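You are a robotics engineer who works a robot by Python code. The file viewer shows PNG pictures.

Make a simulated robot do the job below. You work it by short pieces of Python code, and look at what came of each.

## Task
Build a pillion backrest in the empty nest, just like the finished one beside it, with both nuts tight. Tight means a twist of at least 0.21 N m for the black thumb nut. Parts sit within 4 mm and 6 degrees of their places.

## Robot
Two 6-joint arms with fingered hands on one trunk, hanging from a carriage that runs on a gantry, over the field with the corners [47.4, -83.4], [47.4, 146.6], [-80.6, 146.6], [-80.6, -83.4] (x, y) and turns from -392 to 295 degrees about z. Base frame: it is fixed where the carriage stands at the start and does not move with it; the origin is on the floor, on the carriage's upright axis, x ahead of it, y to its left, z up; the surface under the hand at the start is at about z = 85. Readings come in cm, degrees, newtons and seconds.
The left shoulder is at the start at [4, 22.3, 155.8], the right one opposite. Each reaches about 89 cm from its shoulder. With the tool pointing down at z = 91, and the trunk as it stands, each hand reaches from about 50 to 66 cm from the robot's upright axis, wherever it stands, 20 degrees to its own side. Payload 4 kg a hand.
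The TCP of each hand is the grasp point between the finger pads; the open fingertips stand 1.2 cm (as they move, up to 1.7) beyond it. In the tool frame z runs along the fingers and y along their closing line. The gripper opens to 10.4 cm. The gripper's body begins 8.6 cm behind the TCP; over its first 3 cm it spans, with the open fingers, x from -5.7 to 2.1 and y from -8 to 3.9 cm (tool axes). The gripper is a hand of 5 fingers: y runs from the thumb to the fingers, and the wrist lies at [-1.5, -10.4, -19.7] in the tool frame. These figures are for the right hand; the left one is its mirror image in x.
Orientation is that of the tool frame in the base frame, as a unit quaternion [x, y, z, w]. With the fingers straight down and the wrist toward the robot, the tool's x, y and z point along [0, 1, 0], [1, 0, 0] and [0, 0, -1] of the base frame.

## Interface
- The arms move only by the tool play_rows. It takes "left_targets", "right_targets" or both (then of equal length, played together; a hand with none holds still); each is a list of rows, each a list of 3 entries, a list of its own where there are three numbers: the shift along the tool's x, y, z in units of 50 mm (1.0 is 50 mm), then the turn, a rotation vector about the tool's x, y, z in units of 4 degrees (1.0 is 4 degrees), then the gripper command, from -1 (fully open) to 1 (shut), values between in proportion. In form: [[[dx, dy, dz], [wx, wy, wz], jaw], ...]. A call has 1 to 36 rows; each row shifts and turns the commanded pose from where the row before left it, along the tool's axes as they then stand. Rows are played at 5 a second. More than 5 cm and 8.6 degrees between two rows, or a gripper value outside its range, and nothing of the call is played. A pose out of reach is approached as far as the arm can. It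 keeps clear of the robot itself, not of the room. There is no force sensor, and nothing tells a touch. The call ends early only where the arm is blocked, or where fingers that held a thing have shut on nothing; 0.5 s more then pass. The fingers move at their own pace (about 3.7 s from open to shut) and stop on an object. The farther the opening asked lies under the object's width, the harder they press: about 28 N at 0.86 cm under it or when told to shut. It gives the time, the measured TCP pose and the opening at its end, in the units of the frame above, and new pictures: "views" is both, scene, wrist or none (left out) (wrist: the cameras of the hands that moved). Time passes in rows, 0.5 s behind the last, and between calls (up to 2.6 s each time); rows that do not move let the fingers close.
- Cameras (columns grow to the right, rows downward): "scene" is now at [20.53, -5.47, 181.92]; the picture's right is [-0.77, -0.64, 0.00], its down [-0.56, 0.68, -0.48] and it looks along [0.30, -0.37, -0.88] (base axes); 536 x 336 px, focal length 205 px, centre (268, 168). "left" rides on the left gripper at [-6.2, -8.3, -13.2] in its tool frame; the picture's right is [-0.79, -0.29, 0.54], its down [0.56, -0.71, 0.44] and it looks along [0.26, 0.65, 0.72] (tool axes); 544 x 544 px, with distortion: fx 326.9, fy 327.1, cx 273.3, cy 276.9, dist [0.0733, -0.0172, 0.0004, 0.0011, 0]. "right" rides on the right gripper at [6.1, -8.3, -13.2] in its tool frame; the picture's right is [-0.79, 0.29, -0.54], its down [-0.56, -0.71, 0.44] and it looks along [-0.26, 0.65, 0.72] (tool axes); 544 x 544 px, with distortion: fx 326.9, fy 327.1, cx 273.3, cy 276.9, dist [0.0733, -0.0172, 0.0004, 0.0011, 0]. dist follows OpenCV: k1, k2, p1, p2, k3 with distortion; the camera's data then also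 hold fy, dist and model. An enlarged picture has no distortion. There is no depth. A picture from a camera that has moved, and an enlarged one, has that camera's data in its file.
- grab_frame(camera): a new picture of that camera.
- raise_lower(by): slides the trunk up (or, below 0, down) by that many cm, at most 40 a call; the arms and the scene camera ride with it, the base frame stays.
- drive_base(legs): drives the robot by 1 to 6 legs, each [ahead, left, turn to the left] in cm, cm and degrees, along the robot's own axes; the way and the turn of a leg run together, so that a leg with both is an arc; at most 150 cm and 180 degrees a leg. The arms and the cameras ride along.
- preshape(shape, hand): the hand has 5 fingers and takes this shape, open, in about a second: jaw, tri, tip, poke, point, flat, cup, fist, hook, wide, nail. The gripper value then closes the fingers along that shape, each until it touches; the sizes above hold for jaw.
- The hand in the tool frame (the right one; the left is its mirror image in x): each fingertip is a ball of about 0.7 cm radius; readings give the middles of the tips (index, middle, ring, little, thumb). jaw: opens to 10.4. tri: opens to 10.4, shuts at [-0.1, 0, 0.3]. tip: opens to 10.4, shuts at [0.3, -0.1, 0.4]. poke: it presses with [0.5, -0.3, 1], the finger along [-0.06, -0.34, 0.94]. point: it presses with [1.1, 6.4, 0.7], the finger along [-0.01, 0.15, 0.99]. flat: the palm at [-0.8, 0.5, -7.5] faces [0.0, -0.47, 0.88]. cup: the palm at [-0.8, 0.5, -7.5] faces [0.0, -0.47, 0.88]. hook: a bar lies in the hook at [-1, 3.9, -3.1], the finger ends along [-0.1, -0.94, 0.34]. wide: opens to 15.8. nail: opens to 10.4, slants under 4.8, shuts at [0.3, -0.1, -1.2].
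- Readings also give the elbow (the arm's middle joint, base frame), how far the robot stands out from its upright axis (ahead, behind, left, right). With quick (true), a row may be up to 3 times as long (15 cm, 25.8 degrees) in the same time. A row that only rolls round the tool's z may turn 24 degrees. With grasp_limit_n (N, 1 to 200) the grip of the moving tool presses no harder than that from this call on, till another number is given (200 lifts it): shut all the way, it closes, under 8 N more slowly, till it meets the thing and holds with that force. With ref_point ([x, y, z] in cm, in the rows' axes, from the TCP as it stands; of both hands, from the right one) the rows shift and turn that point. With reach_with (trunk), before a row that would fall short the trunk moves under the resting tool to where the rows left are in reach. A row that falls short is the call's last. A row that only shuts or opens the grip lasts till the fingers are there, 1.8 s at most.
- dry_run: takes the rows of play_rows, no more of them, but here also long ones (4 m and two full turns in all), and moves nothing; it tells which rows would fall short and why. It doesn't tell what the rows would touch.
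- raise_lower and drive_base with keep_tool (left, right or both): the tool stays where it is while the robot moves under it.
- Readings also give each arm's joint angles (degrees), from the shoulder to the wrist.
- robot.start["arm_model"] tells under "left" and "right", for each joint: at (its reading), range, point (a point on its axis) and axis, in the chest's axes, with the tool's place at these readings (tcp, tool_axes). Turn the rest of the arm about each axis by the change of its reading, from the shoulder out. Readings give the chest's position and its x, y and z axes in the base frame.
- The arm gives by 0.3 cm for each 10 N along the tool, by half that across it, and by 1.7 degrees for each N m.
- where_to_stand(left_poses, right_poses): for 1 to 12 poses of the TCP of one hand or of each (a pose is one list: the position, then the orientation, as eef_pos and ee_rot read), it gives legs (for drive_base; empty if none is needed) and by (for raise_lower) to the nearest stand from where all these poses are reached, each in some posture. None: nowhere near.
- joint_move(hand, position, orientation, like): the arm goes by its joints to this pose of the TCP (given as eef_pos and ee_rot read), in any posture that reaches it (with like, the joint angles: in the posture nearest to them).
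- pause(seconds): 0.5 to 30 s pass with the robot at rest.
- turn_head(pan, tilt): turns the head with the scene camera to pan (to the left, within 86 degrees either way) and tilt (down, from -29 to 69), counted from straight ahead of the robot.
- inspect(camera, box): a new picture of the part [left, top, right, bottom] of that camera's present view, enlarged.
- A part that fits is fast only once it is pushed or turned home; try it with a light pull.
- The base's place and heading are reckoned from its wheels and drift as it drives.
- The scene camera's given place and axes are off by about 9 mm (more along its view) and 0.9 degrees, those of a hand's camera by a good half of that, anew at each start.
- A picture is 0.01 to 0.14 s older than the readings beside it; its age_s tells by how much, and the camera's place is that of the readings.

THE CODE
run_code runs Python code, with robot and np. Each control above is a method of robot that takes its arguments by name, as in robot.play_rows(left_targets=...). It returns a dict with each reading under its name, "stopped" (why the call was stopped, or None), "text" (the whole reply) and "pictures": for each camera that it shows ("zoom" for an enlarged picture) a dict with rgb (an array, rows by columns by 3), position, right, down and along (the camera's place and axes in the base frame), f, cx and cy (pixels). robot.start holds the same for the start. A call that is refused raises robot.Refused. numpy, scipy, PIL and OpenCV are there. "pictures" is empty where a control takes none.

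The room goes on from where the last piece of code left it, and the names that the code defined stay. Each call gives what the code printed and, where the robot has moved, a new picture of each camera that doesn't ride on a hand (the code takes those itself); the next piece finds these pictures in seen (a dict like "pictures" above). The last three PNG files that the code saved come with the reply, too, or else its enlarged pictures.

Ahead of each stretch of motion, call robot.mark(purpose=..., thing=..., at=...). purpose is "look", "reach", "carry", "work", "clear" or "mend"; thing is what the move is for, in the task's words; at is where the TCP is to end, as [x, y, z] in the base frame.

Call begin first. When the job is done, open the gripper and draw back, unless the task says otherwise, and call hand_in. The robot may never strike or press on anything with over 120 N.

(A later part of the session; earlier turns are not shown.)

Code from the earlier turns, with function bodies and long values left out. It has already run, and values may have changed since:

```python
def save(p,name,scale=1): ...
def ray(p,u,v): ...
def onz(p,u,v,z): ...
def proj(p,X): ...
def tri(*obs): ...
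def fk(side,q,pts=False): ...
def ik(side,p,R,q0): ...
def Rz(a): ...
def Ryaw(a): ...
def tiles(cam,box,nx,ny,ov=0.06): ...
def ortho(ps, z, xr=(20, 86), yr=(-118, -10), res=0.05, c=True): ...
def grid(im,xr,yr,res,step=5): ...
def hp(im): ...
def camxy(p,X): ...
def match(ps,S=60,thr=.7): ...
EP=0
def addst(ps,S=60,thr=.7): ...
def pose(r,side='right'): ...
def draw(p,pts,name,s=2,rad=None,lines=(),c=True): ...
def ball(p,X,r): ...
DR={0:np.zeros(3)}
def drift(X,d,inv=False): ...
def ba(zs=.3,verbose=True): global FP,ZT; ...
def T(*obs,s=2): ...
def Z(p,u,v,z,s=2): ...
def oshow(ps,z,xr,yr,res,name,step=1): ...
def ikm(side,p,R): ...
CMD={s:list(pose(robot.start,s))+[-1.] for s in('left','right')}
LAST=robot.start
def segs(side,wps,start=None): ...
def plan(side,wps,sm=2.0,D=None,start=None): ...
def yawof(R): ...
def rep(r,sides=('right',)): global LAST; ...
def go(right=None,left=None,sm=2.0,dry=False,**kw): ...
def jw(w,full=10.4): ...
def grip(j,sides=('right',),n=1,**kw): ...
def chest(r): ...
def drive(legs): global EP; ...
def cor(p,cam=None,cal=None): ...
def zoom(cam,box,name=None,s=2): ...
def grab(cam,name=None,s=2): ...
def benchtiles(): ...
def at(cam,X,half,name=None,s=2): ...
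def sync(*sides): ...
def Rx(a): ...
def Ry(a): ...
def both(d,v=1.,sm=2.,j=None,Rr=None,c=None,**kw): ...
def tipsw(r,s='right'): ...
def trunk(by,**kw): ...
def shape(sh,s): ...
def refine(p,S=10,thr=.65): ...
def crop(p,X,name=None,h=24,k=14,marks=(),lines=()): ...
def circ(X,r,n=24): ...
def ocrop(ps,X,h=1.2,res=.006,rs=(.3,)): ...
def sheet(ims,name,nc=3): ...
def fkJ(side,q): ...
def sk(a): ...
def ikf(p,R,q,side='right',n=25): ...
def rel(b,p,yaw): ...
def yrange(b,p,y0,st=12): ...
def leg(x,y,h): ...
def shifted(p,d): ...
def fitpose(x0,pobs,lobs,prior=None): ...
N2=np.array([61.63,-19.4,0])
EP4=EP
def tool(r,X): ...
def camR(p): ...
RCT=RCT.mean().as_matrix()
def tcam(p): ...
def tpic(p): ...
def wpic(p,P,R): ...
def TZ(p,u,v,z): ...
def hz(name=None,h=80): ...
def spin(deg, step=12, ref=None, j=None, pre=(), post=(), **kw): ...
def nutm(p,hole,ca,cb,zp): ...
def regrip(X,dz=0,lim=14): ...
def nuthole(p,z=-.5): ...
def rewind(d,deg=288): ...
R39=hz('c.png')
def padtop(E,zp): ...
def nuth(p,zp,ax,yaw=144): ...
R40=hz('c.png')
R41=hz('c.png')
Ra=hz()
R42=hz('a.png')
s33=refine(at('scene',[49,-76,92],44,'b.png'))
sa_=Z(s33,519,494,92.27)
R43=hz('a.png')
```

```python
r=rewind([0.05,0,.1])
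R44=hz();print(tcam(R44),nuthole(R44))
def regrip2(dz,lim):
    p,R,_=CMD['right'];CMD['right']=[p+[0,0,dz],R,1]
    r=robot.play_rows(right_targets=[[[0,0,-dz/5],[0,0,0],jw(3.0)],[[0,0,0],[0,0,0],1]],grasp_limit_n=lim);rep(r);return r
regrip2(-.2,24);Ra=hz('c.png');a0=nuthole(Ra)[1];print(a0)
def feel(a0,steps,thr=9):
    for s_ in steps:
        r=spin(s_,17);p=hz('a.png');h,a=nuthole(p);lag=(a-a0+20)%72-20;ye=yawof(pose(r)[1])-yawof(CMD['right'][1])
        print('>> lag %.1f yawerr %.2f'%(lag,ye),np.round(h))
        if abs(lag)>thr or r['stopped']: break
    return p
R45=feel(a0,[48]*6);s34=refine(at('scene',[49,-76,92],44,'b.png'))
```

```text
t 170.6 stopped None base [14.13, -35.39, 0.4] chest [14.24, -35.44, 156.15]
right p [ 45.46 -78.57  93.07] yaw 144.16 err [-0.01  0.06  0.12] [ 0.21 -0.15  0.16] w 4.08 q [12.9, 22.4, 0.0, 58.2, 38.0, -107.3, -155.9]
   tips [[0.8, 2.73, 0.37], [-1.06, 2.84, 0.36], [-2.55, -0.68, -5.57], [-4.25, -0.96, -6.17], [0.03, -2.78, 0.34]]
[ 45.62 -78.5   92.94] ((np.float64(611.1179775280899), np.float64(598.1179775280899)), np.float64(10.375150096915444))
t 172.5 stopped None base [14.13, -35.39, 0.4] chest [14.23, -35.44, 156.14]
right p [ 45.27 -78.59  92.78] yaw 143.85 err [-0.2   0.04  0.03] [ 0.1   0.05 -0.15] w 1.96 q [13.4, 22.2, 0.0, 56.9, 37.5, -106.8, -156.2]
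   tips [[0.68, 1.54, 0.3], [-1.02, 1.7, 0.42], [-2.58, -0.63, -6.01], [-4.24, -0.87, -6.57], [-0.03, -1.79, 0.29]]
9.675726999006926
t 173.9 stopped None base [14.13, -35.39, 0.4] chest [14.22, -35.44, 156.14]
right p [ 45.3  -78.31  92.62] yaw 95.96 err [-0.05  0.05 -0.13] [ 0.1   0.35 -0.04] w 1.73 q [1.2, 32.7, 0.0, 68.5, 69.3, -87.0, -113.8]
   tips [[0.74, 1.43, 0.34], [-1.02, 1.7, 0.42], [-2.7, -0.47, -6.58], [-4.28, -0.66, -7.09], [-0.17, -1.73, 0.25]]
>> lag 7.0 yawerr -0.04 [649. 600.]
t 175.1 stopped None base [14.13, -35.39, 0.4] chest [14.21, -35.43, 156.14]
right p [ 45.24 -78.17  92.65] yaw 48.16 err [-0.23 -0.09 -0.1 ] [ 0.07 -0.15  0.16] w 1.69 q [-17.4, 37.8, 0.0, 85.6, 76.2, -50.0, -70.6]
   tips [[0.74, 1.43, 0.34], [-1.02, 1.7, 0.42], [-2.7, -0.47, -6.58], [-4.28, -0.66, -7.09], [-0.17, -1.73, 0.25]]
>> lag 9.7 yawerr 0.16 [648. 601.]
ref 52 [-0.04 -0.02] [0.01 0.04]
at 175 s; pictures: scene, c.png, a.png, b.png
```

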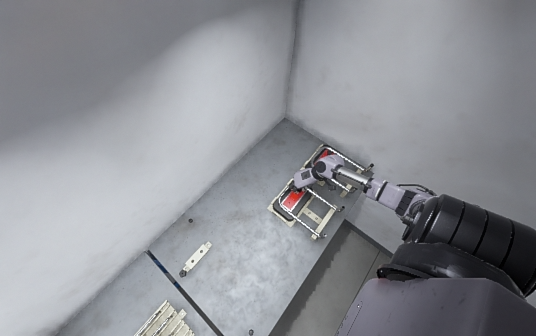

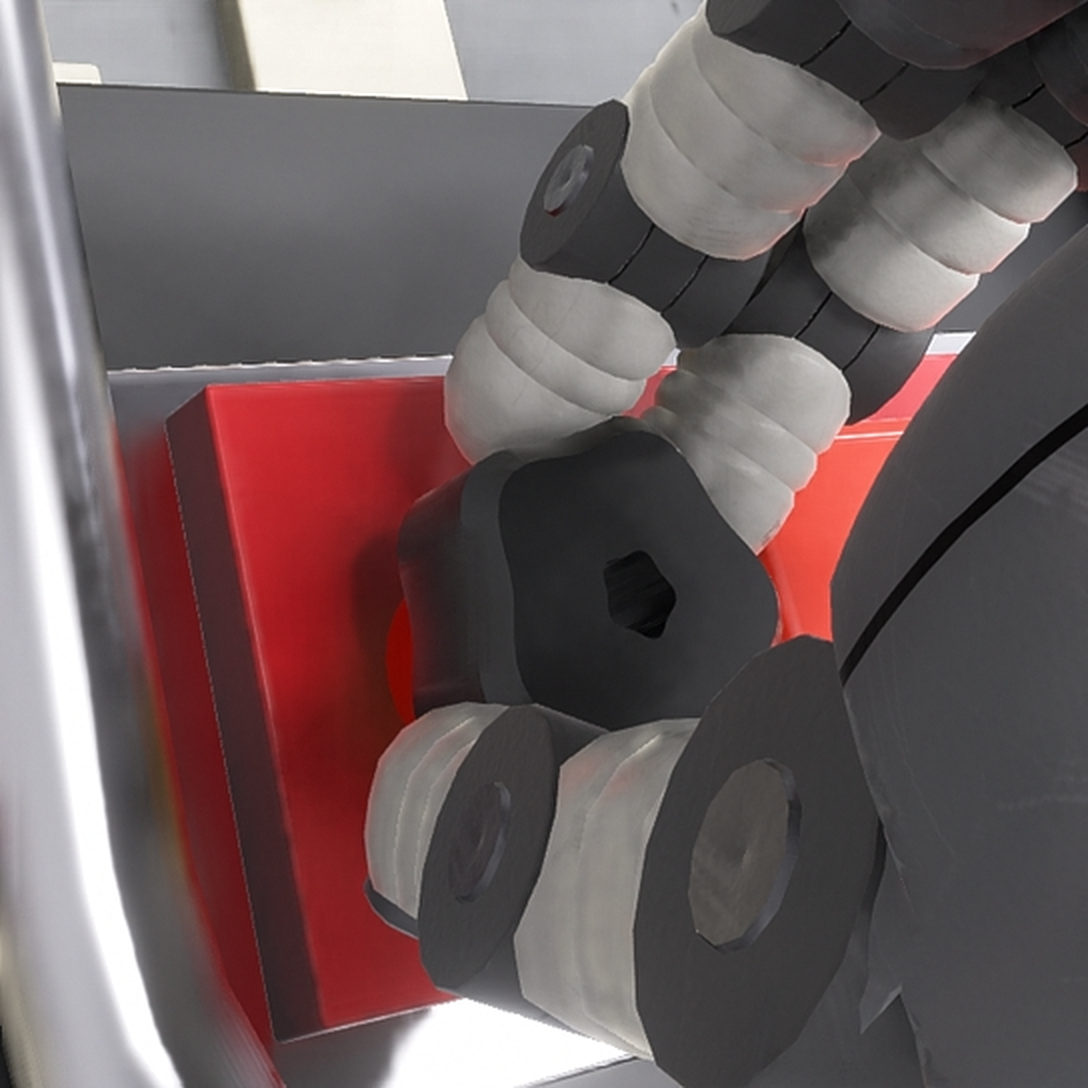

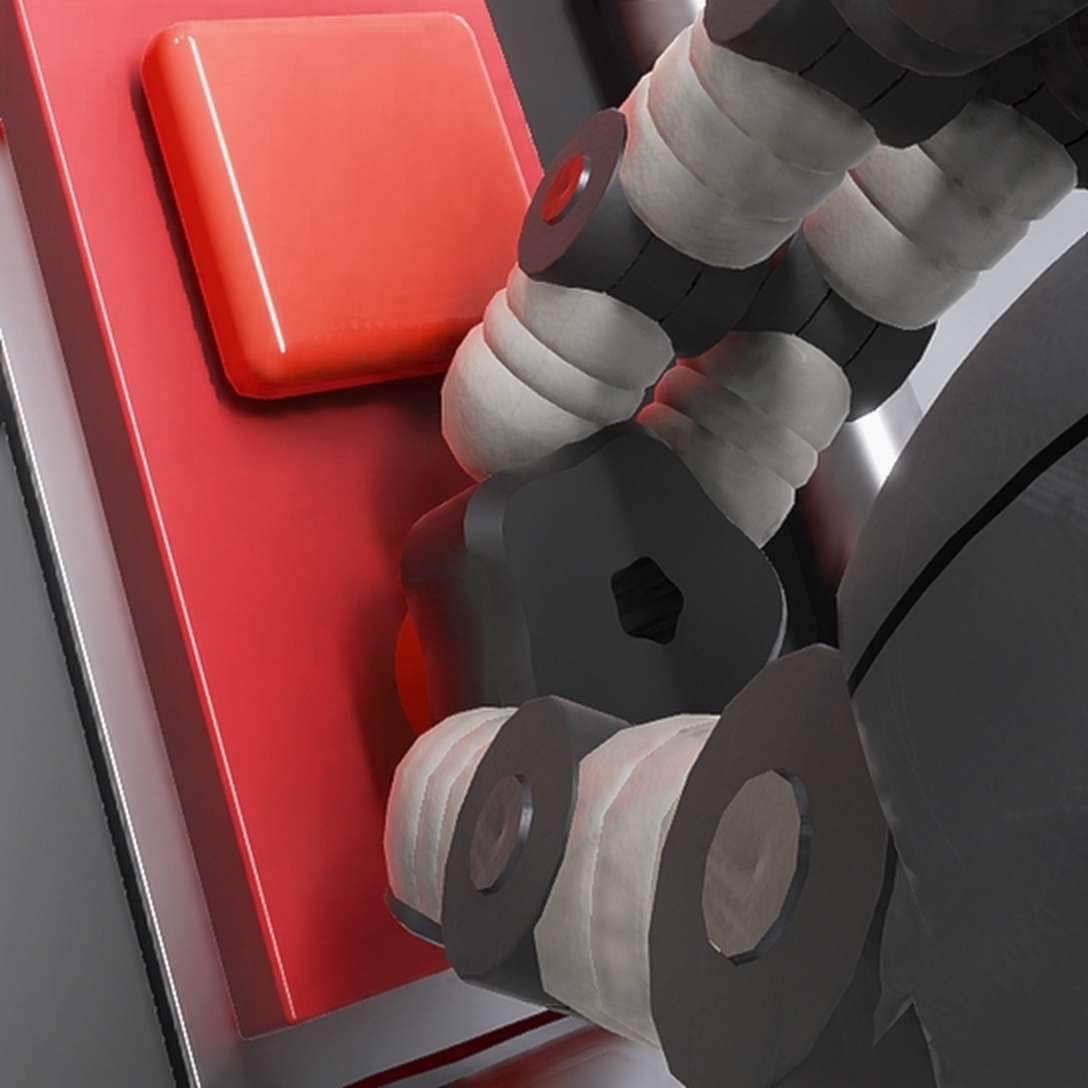

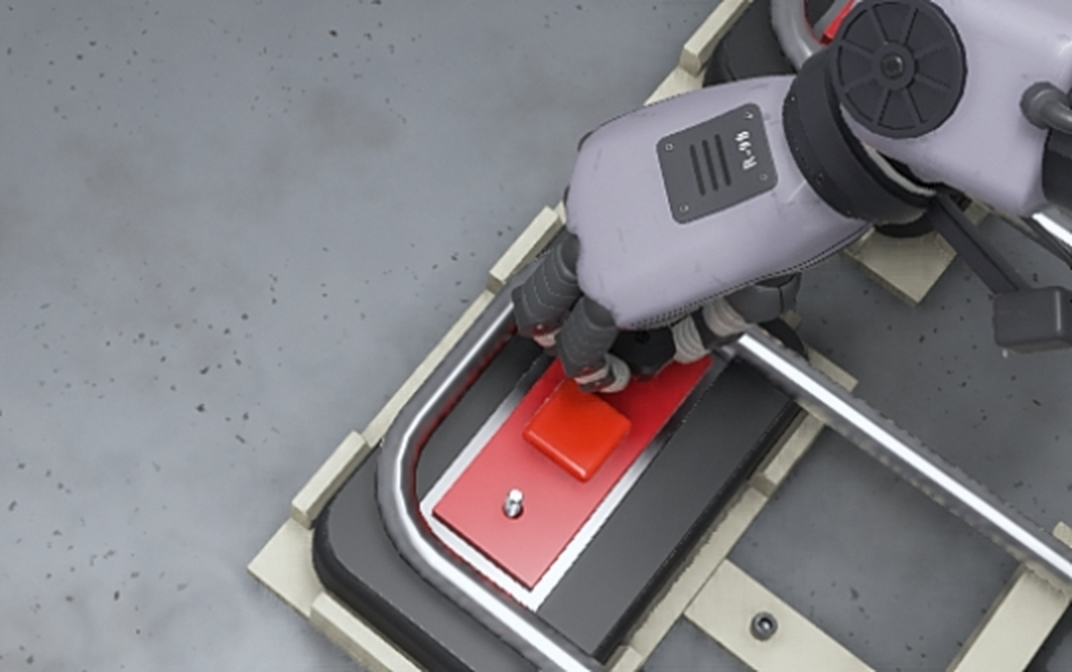

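```python
R46=feel(a0,[48]*4,thr=15);s35=refine(at('scene',[49,-76,92],44,'b.png'))
```

```text
t 176.3 stopped None base [14.13, -35.39, 0.4] chest [14.2, -35.41, 156.14]
right p [ 45.53 -77.86  92.68] yaw 0.57 err [-0.23  0.13 -0.07] [0.08 0.08 0.57] w 1.65 q [-25.9, 26.1, 0.0, 93.2, 24.1, -30.1, 2.2]
   tips [[0.69, 1.27, 0.3], [-1.02, 1.91, 0.4], [-2.7, -0.47, -6.58], [-4.28, -0.66, -7.09], [-0.42, -1.77, 0.27]]
>> lag 22.5 yawerr 0.57 [668. 611.]
ref 46 [-0.05 -0.01] [0.01 0.01]
at 176 s; pictures: scene, a.png, b.png
```

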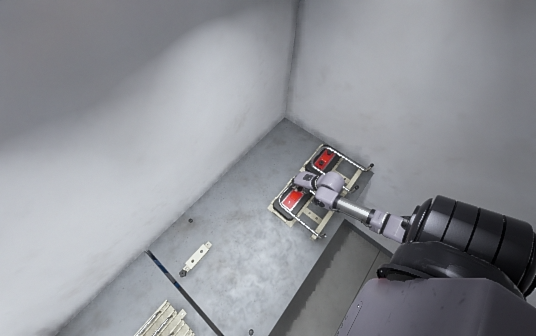

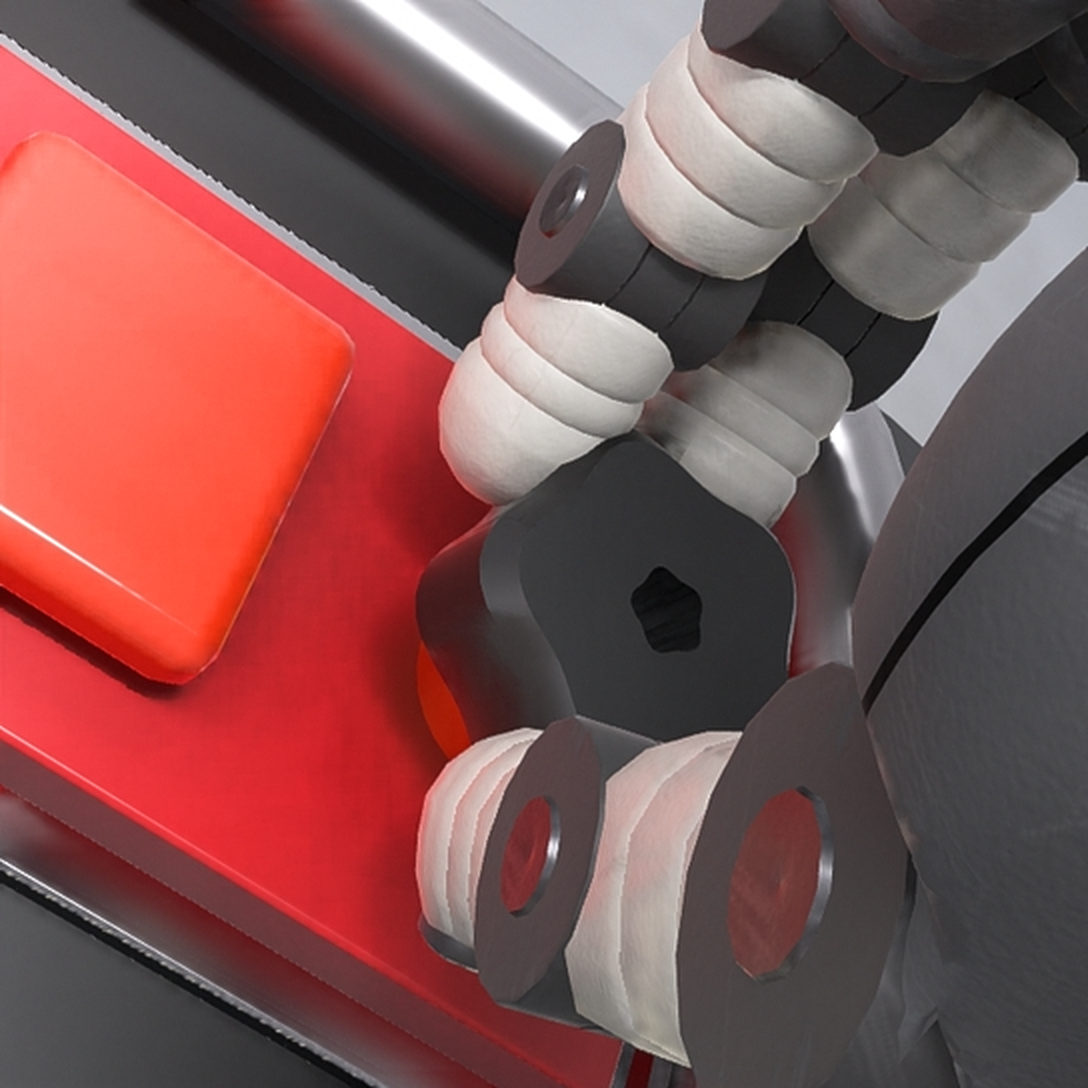

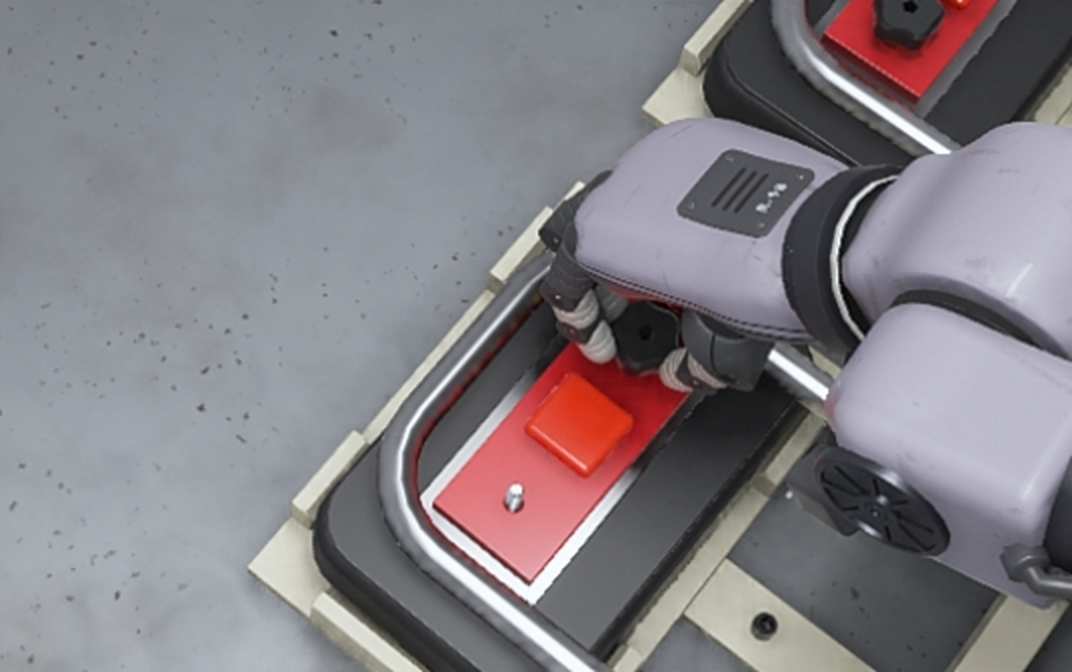

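```python
r=spin(20,8,grasp_limit_n=200);p=hz('a.png');print(nuthole(p),'cam yaw',yawof(camR(p)@RCT),yawof(CMD['right'][1]))
print([round(yawof(camR(q)@RCT),2) for q in(R42,R43,R44,Ra,R45,R46)])
s36=refine(at('scene',[49,-76,92],44,'b.png'))
```

```text
t 177.6 stopped None base [14.14, -35.4, 0.4] chest [14.21, -35.39, 155.99]
right p [ 46.64 -78.05  93.18] yaw -19.54 err [ 0.75 -0.03  0.43] [ 0.02 -0.83  0.46] w 1.0 q [-24.7, 20.0, 0.0, 91.1, -3.1, -32.5, 36.1]
   tips [[0.61, 1.06, 0.37], [-1.04, 0.83, 0.29], [-2.7, -0.47, -6.58], [-4.28, -0.66, -7.09], [0.76, 0.46, -0.5]]
((np.float64(756.8854362837413), np.float64(564.4384808537351)), np.float64(-0.2895097370047237)) cam yaw -19.733015599751464 -20.00000000000002
[np.float64(-0.15), np.float64(-144.05), np.float64(143.92), np.float64(143.89), np.float64(48.08), np.float64(0.5)]
ref 48 [-0.05  0.03] [0.07 0.07]
at 178 s; pictures: scene, a.png, b.png
```

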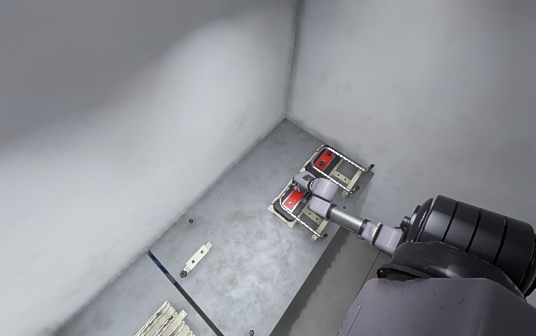

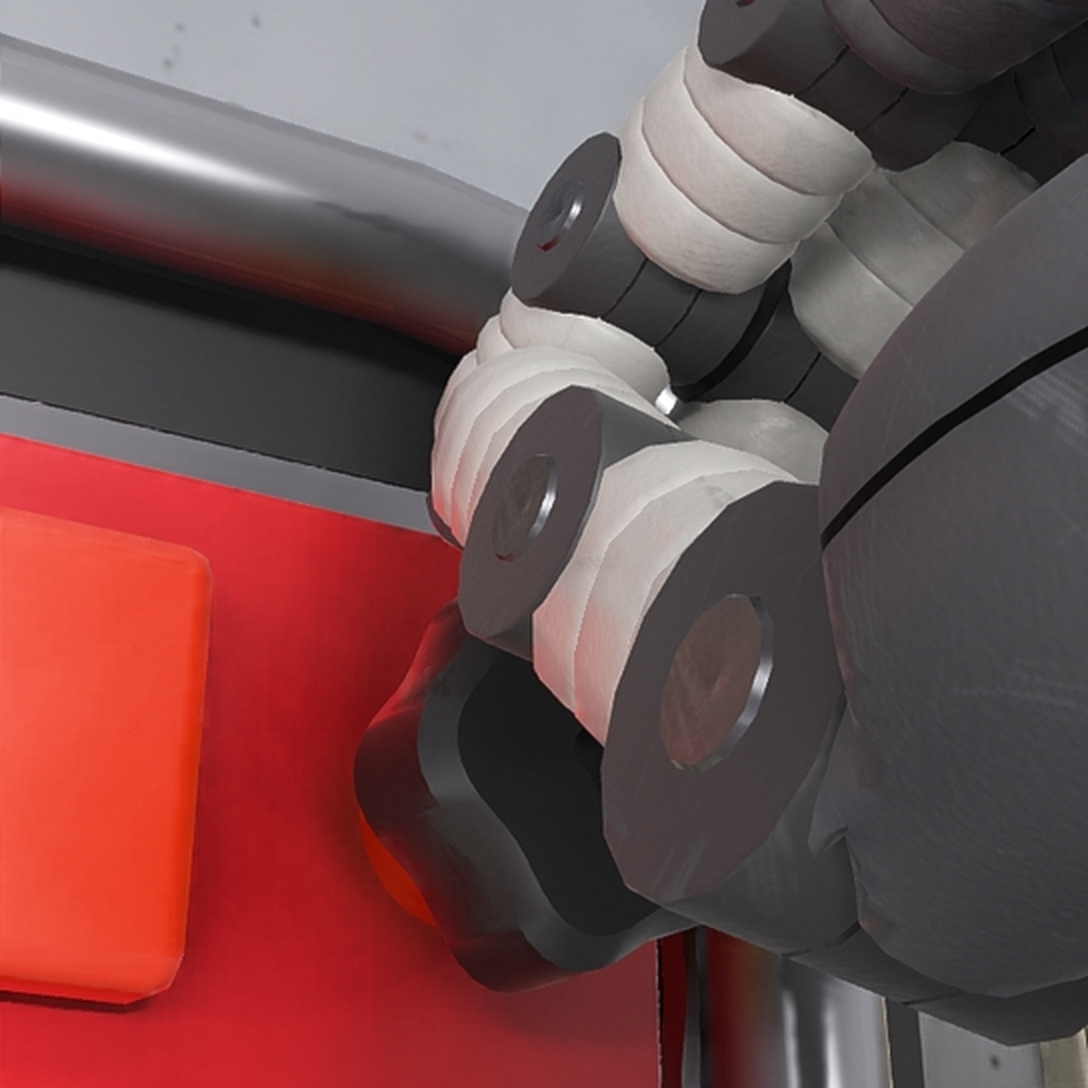

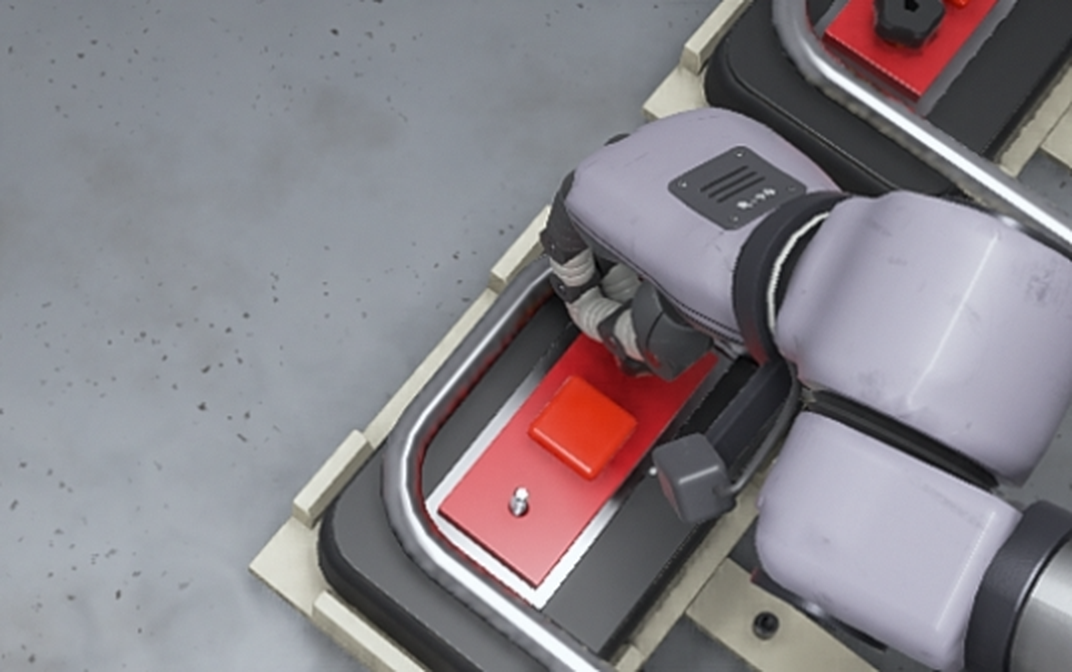

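```python
robot.mark(purpose='mend',thing='first black thumb nut',at=[45.9,-78.1,93.3])
r=robot.play_rows(right_targets=[[[0,0,-.3/5],[0,0,0],jw(2.5)],[[0,0,-.3/5],[0,0,0],jw(4.2)],[[0,0,0],[0,0,0],jw(4.2)]],grasp_limit_n=20)
CMD['right'][0]=CMD['right'][0]+[0,0,.6];CMD['right'][2]=jw(4.2);rep(r)
R47=hz('a.png');print(nuthole(R47),tcam(R47),yawof(camR(R47)@RCT));s37=refine(at('scene',[49,-76,92],44,'b.png'))
```

```text
t 178.8 stopped None base [14.12, -35.39, 0.4] chest [14.24, -35.31, 156.18]
right p [ 45.8  -77.89  93.41] yaw -19.79 err [-0.09  0.13  0.06] [ 0.04 -0.25  0.21] w 5.33 q [-25.7, 20.3, 0.0, 92.5, -3.1, -33.5, 36.7]
   tips [[0.79, 2.75, 0.4], [-1.03, 2.77, 0.38], [-2.62, -0.77, -5.68], [-4.11, -1.01, -6.19], [-0.09, -3.92, 0.27]]
((np.float64(590.7383134738772), np.float64(650.358845096242)), np.float64(-28.414175539055044)) [ 45.8  -78.1   93.35] -19.8772121424491
ref 46 [-0.03 -0.03] [0.01 0.01]
at 179 s; pictures: scene, a.png, b.png
```

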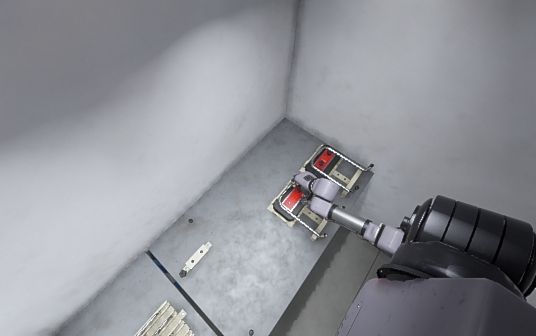

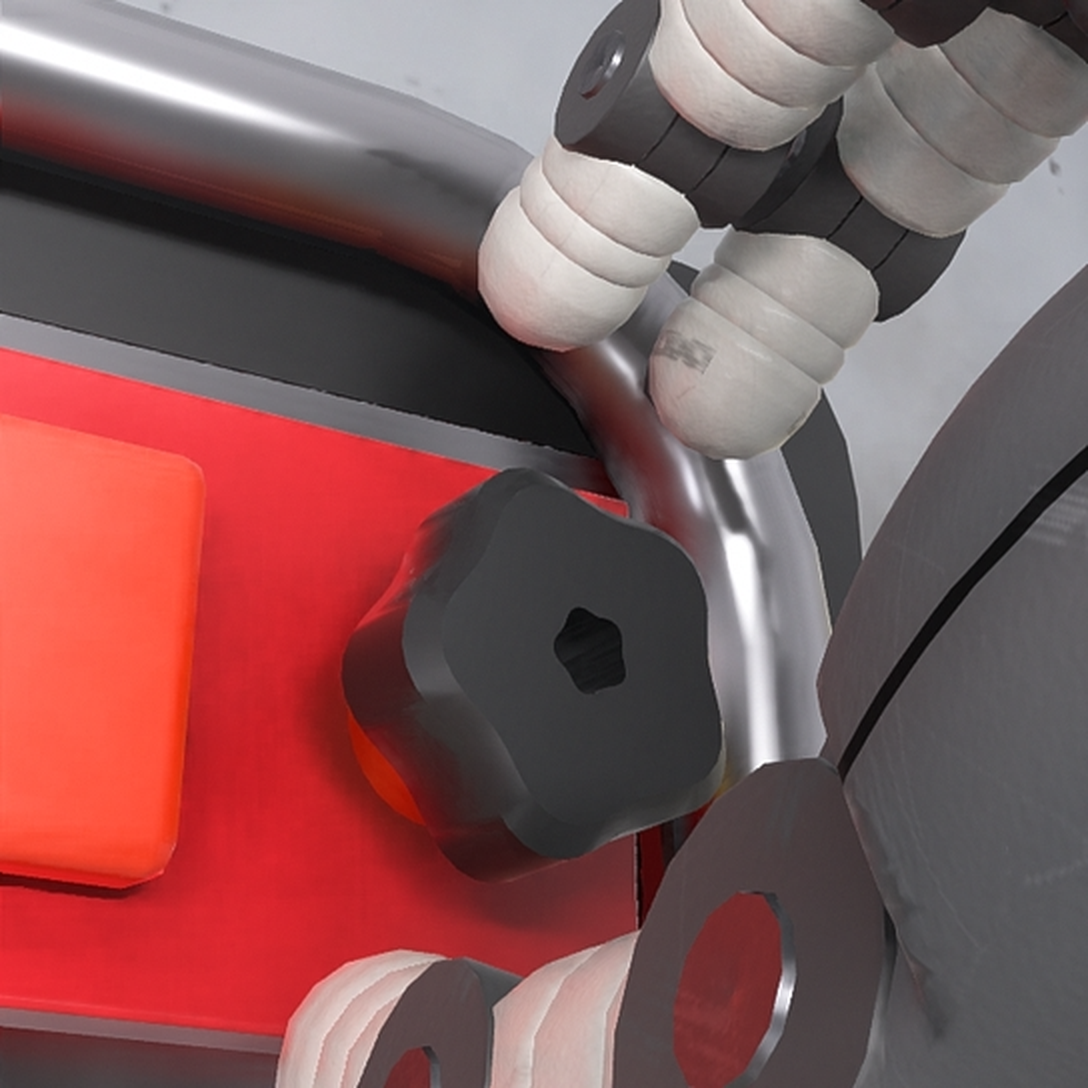

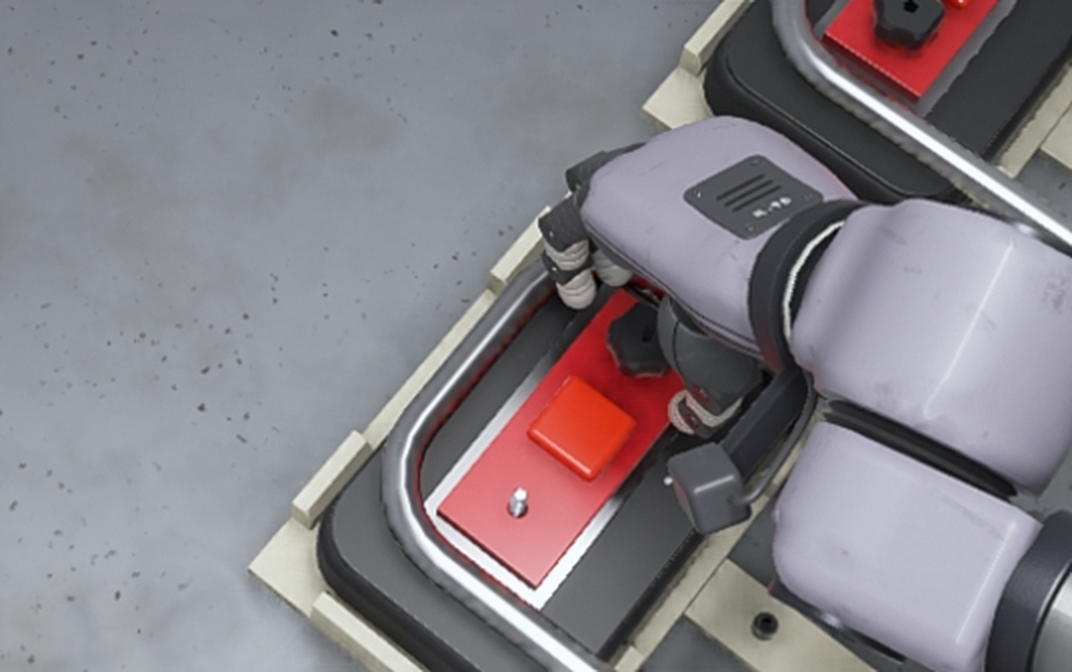

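```python
robot.mark(purpose='work',thing='first black thumb nut',at=[45.6,-78.1,92.6])
X=TZ(R47,*nuthole(R47)[0],93.37-93.12);print(X)
p,R,_=CMD['right'];ax=p+R@X;NT=np.array([-.3,-.02,0]);R2=Ryaw(20);p2=ax-R2@NT
r=go([dict(p=np.r_[p2[:2],93.1],R=R2,j=jw(3.6)),dict(p=np.r_[p2[:2],92.6],v=.5,j=jw(2.9))],sm=1)
r=grip(1,grasp_limit_n=25);Ra=hz('c.png');print(nuthole(Ra),yawof(camR(Ra)@RCT))
def chk(name='a.png'):
    p=hz(name);h,a=nuthole(p);yc=yawof(camR(p)@RCT);y0=yawof(CMD['right'][1]);yr=yawof(pose(LAST)[1])
    print('>> nut in hand %.1f world %.1f  give cam %.2f tcp %.2f'%(a,(a+yc)%72,yc-y0,yr-y0),np.round(h),'poserr',(tcam(p)+pose(LAST)[0])/2-CMD['right'][0]);return p
r=spin(20,8);R48=chk()
```

```text
[-0.47 -0.1   0.25]
8 rows
t 181.0 stopped None base [14.13, -35.39, 0.4] chest [14.23, -35.3, 156.19]
right p [ 45.57 -78.08  92.65] yaw 19.95 err [0.02 0.07 0.05] [ 0.23  0.12 -0.05] w 3.01 q [-24.4, 32.9, 0.0, 92.2, 52.5, -33.6, -31.8]
   tips [[0.71, 2.17, 0.44], [-0.98, 2.1, 0.36], [-2.62, -0.68, -5.47], [-4.11, -1.01, -6.19], [-0.03, -2.14, 0.35]]
t 182.5 stopped None base [14.13, -35.39, 0.4] chest [14.23, -35.29, 156.19]
right p [ 45.55 -78.06  92.66] yaw 19.95 err [-0.    0.09  0.06] [ 0.23  0.12 -0.05] w 1.98 q [-24.4, 32.9, 0.0, 92.3, 52.4, -33.6, -31.7]
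   tips [[0.68, 1.5, 0.22], [-1.0, 1.64, 0.39], [-2.63, -0.67, -6.12], [-4.2, -1.03, -6.64], [-0.03, -1.63, 0.28]]
((np.float64(641.4230769230769), np.float64(587.5061892130858)), np.float64(3.7152671956496888)) 19.94216173518861
t 183.8 stopped None base [14.13, -35.39, 0.4] chest [14.21, -35.26, 156.2]
right p [ 45.56 -77.94  92.55] yaw 0.49 err [-0.09  0.19 -0.05] [ 0.32 -0.32  0.49] w 1.63 q [-26.0, 26.2, 0.0, 92.8, 24.7, -29.4, 1.9]
   tips [[0.66, 1.17, 0.38], [-1.0, 1.64, 0.39], [-2.66, -0.38, -6.68], [-4.23, -0.72, -7.0], [-0.54, -1.8, 0.2]]
>> nut in hand 23.5 world 24.1  give cam 0.54 tcp 0.49 [669. 610.] poserr [-0.05  0.12  0.03]
at 184 s; pictures: scene, c.png, a.png
```

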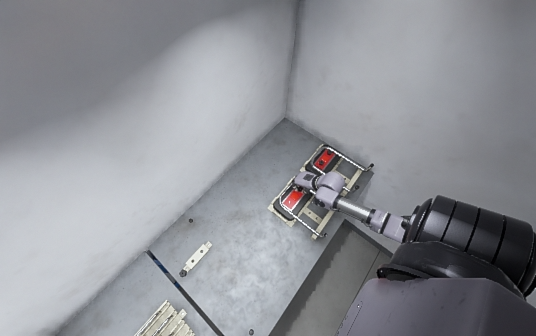

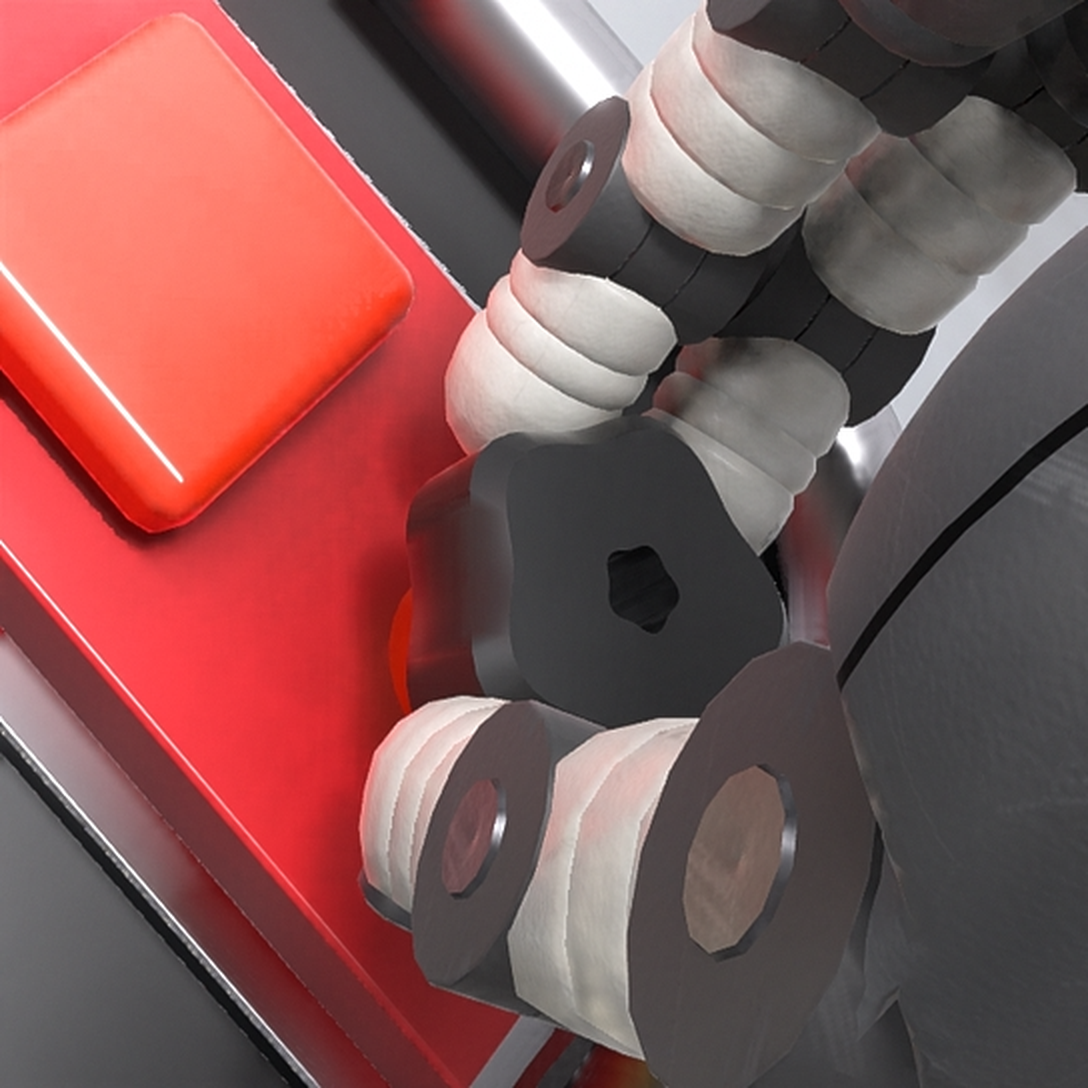

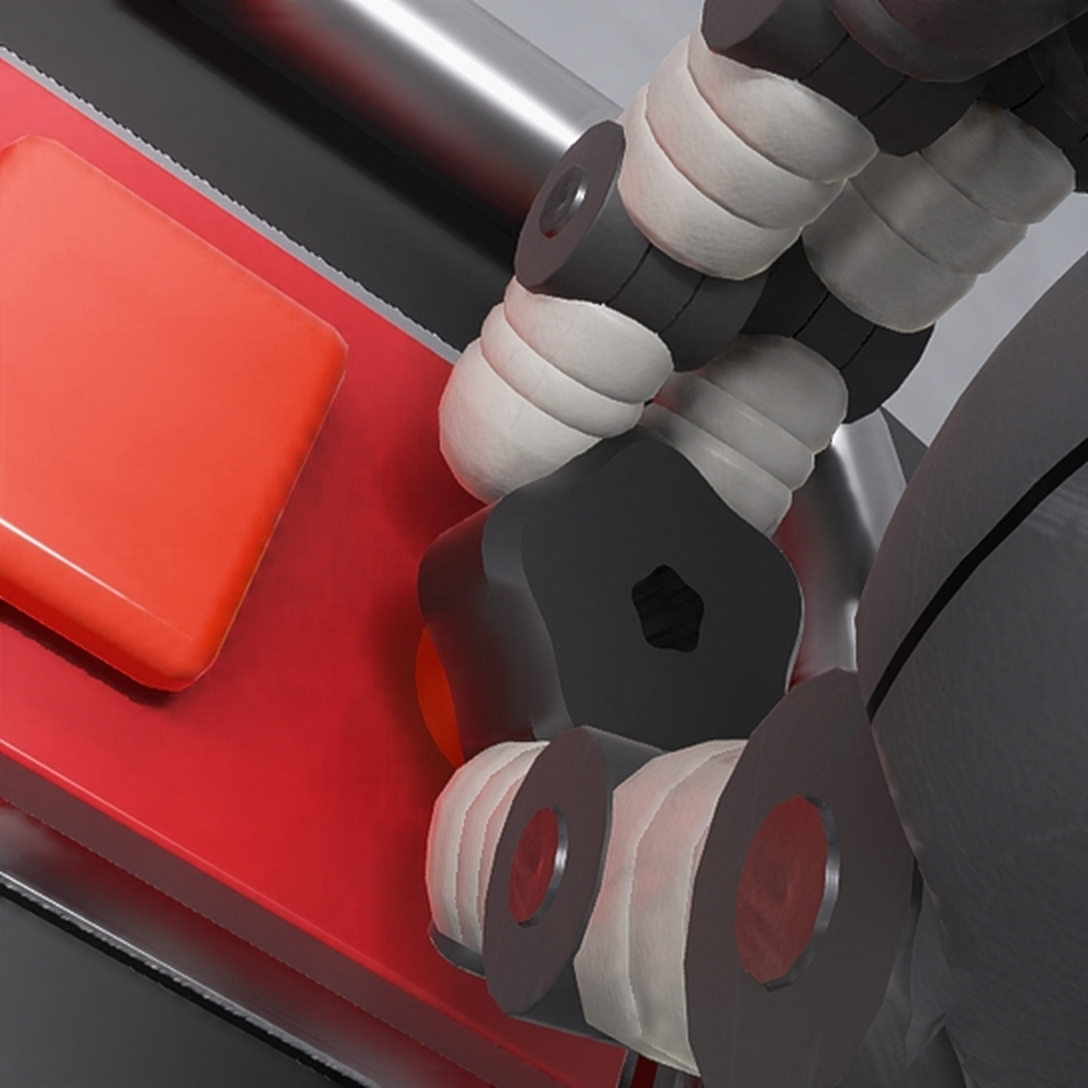

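```python
robot.mark(purpose='clear',thing='first black thumb nut',at=[48,-74,97])
r=grip(jw(4.0),grasp_limit_n=14)
r=go([dict(p=CMD['right'][0]+[0,0,2.8],v=1.6),dict(p=[48,-74,97],R=Ryaw(10),v=3.5)])
s38=refine(at('scene',[49,-76,92],44));EP6=EP
robot.mark(purpose='reach',thing='second black thumb nut',at=[61.6,-19.4,86.9])
r=drive([leg(10,-21,30)])
TS9=benchtiles();addst(TS9,S=30);ba(verbose=False)
n2_=drift(N2,DR[EP4])
r=go([dict(p=n2_+[-.3,-2,92.5],R=Ryaw(37),j=jw(4.0),v=3.5),dict(p=n2_+[0,0,90],v=2)])
R49=grab('right','a.png');s39=refine(at('scene',n2_+[0,0,87],44,'b.png'));print(tcam(R49))
```

```text
t 185.4 stopped None base [14.13, -35.39, 0.4] chest [14.23, -35.3, 156.19]
right p [ 45.68 -78.12  92.62] yaw 0.32 err [0.03 0.01 0.02] [ 0.08 -0.08  0.32] w 4.17 q [-25.9, 26.2, 0.0, 92.7, 24.2, -29.3, 2.4]
   tips [[0.79, 2.76, 0.36], [-1.02, 2.67, 0.35], [-2.62, -0.68, -5.56], [-4.25, -1.02, -6.18], [-0.16, -2.86, 0.27]]
6 rows
t 187.1 stopped None base [14.13, -35.39, 0.4] chest [14.23, -35.31, 156.19]
right p [ 47.99 -73.83  97.03] yaw 10.23 err [-0.01  0.17  0.03] [-0.16 -0.01  0.23] w 4.17 q [-25.4, 26.1, 0.0, 103.4, 27.5, -39.8, -5.8]
   tips [[0.79, 2.76, 0.36], [-1.02, 2.67, 0.35], [-2.62, -0.68, -5.56], [-4.25, -1.02, -6.18], [-0.16, -2.86, 0.27]]
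ref 44 [-0.03  0.  ] [0.07 0.07]
t 189.2 stopped None base [6.09, -22.74, 30.4] chest [6.55, -22.95, 156.09]
right p [ 55.04 -39.39  96.93] yaw 40.20 err [-0.09  0.14  0.03] [-0.1  -0.21  0.23] w 4.16 q [-25.4, 26.2, 0.0, 103.3, 27.5, -39.8, -5.7]
   tips [[0.79, 2.76, 0.36], [-1.02, 2.67, 0.35], [-2.62, -0.68, -5.56], [-4.25, -1.02, -6.18], [-0.16, -2.86, 0.27]]
left p [ 19.79  27.72 102.05] yaw 15.21 err [ 0.02 -0.11  0.08] [ 0.18 -0.14  0.05] w 3.45 q [-21.4, 28.5, 0.0, 110.1, 30.8, -49.5, -7.5]
   tips [[-0.75, 2.34, -1.23], [1.02, -0.42, -4.68], [2.66, -0.71, -5.46], [4.15, -1.02, -6.2], [-0.05, -2.54, -1.36]]
[43.0, 12.9, 45.7, 45.7]
scene 415 matches; shift [-0.02  0.17] spread [0.04 0.05]
10 rows
t 192.1 stopped None base [6.07, -22.71, 30.4] chest [6.54, -22.93, 156.09]
right p [ 61.52 -19.14  90.17] yaw 37.28 err [-0.06  0.14  0.17] [-0.05 -0.1   0.28] w 4.16 q [5.7, -1.4, 0.0, 67.7, 4.7, -36.8, -10.0]
   tips [[0.79, 2.76, 0.36], [-1.02, 2.67, 0.35], [-2.62, -0.68, -5.56], [-4.25, -1.02, -6.18], [-0.16, -2.86, 0.27]]
ref 18 [-0.  0.] [0.02 0.02]
[ 61.66 -19.17  89.99]
at 192 s; pictures: scene, a.png, b.png
```

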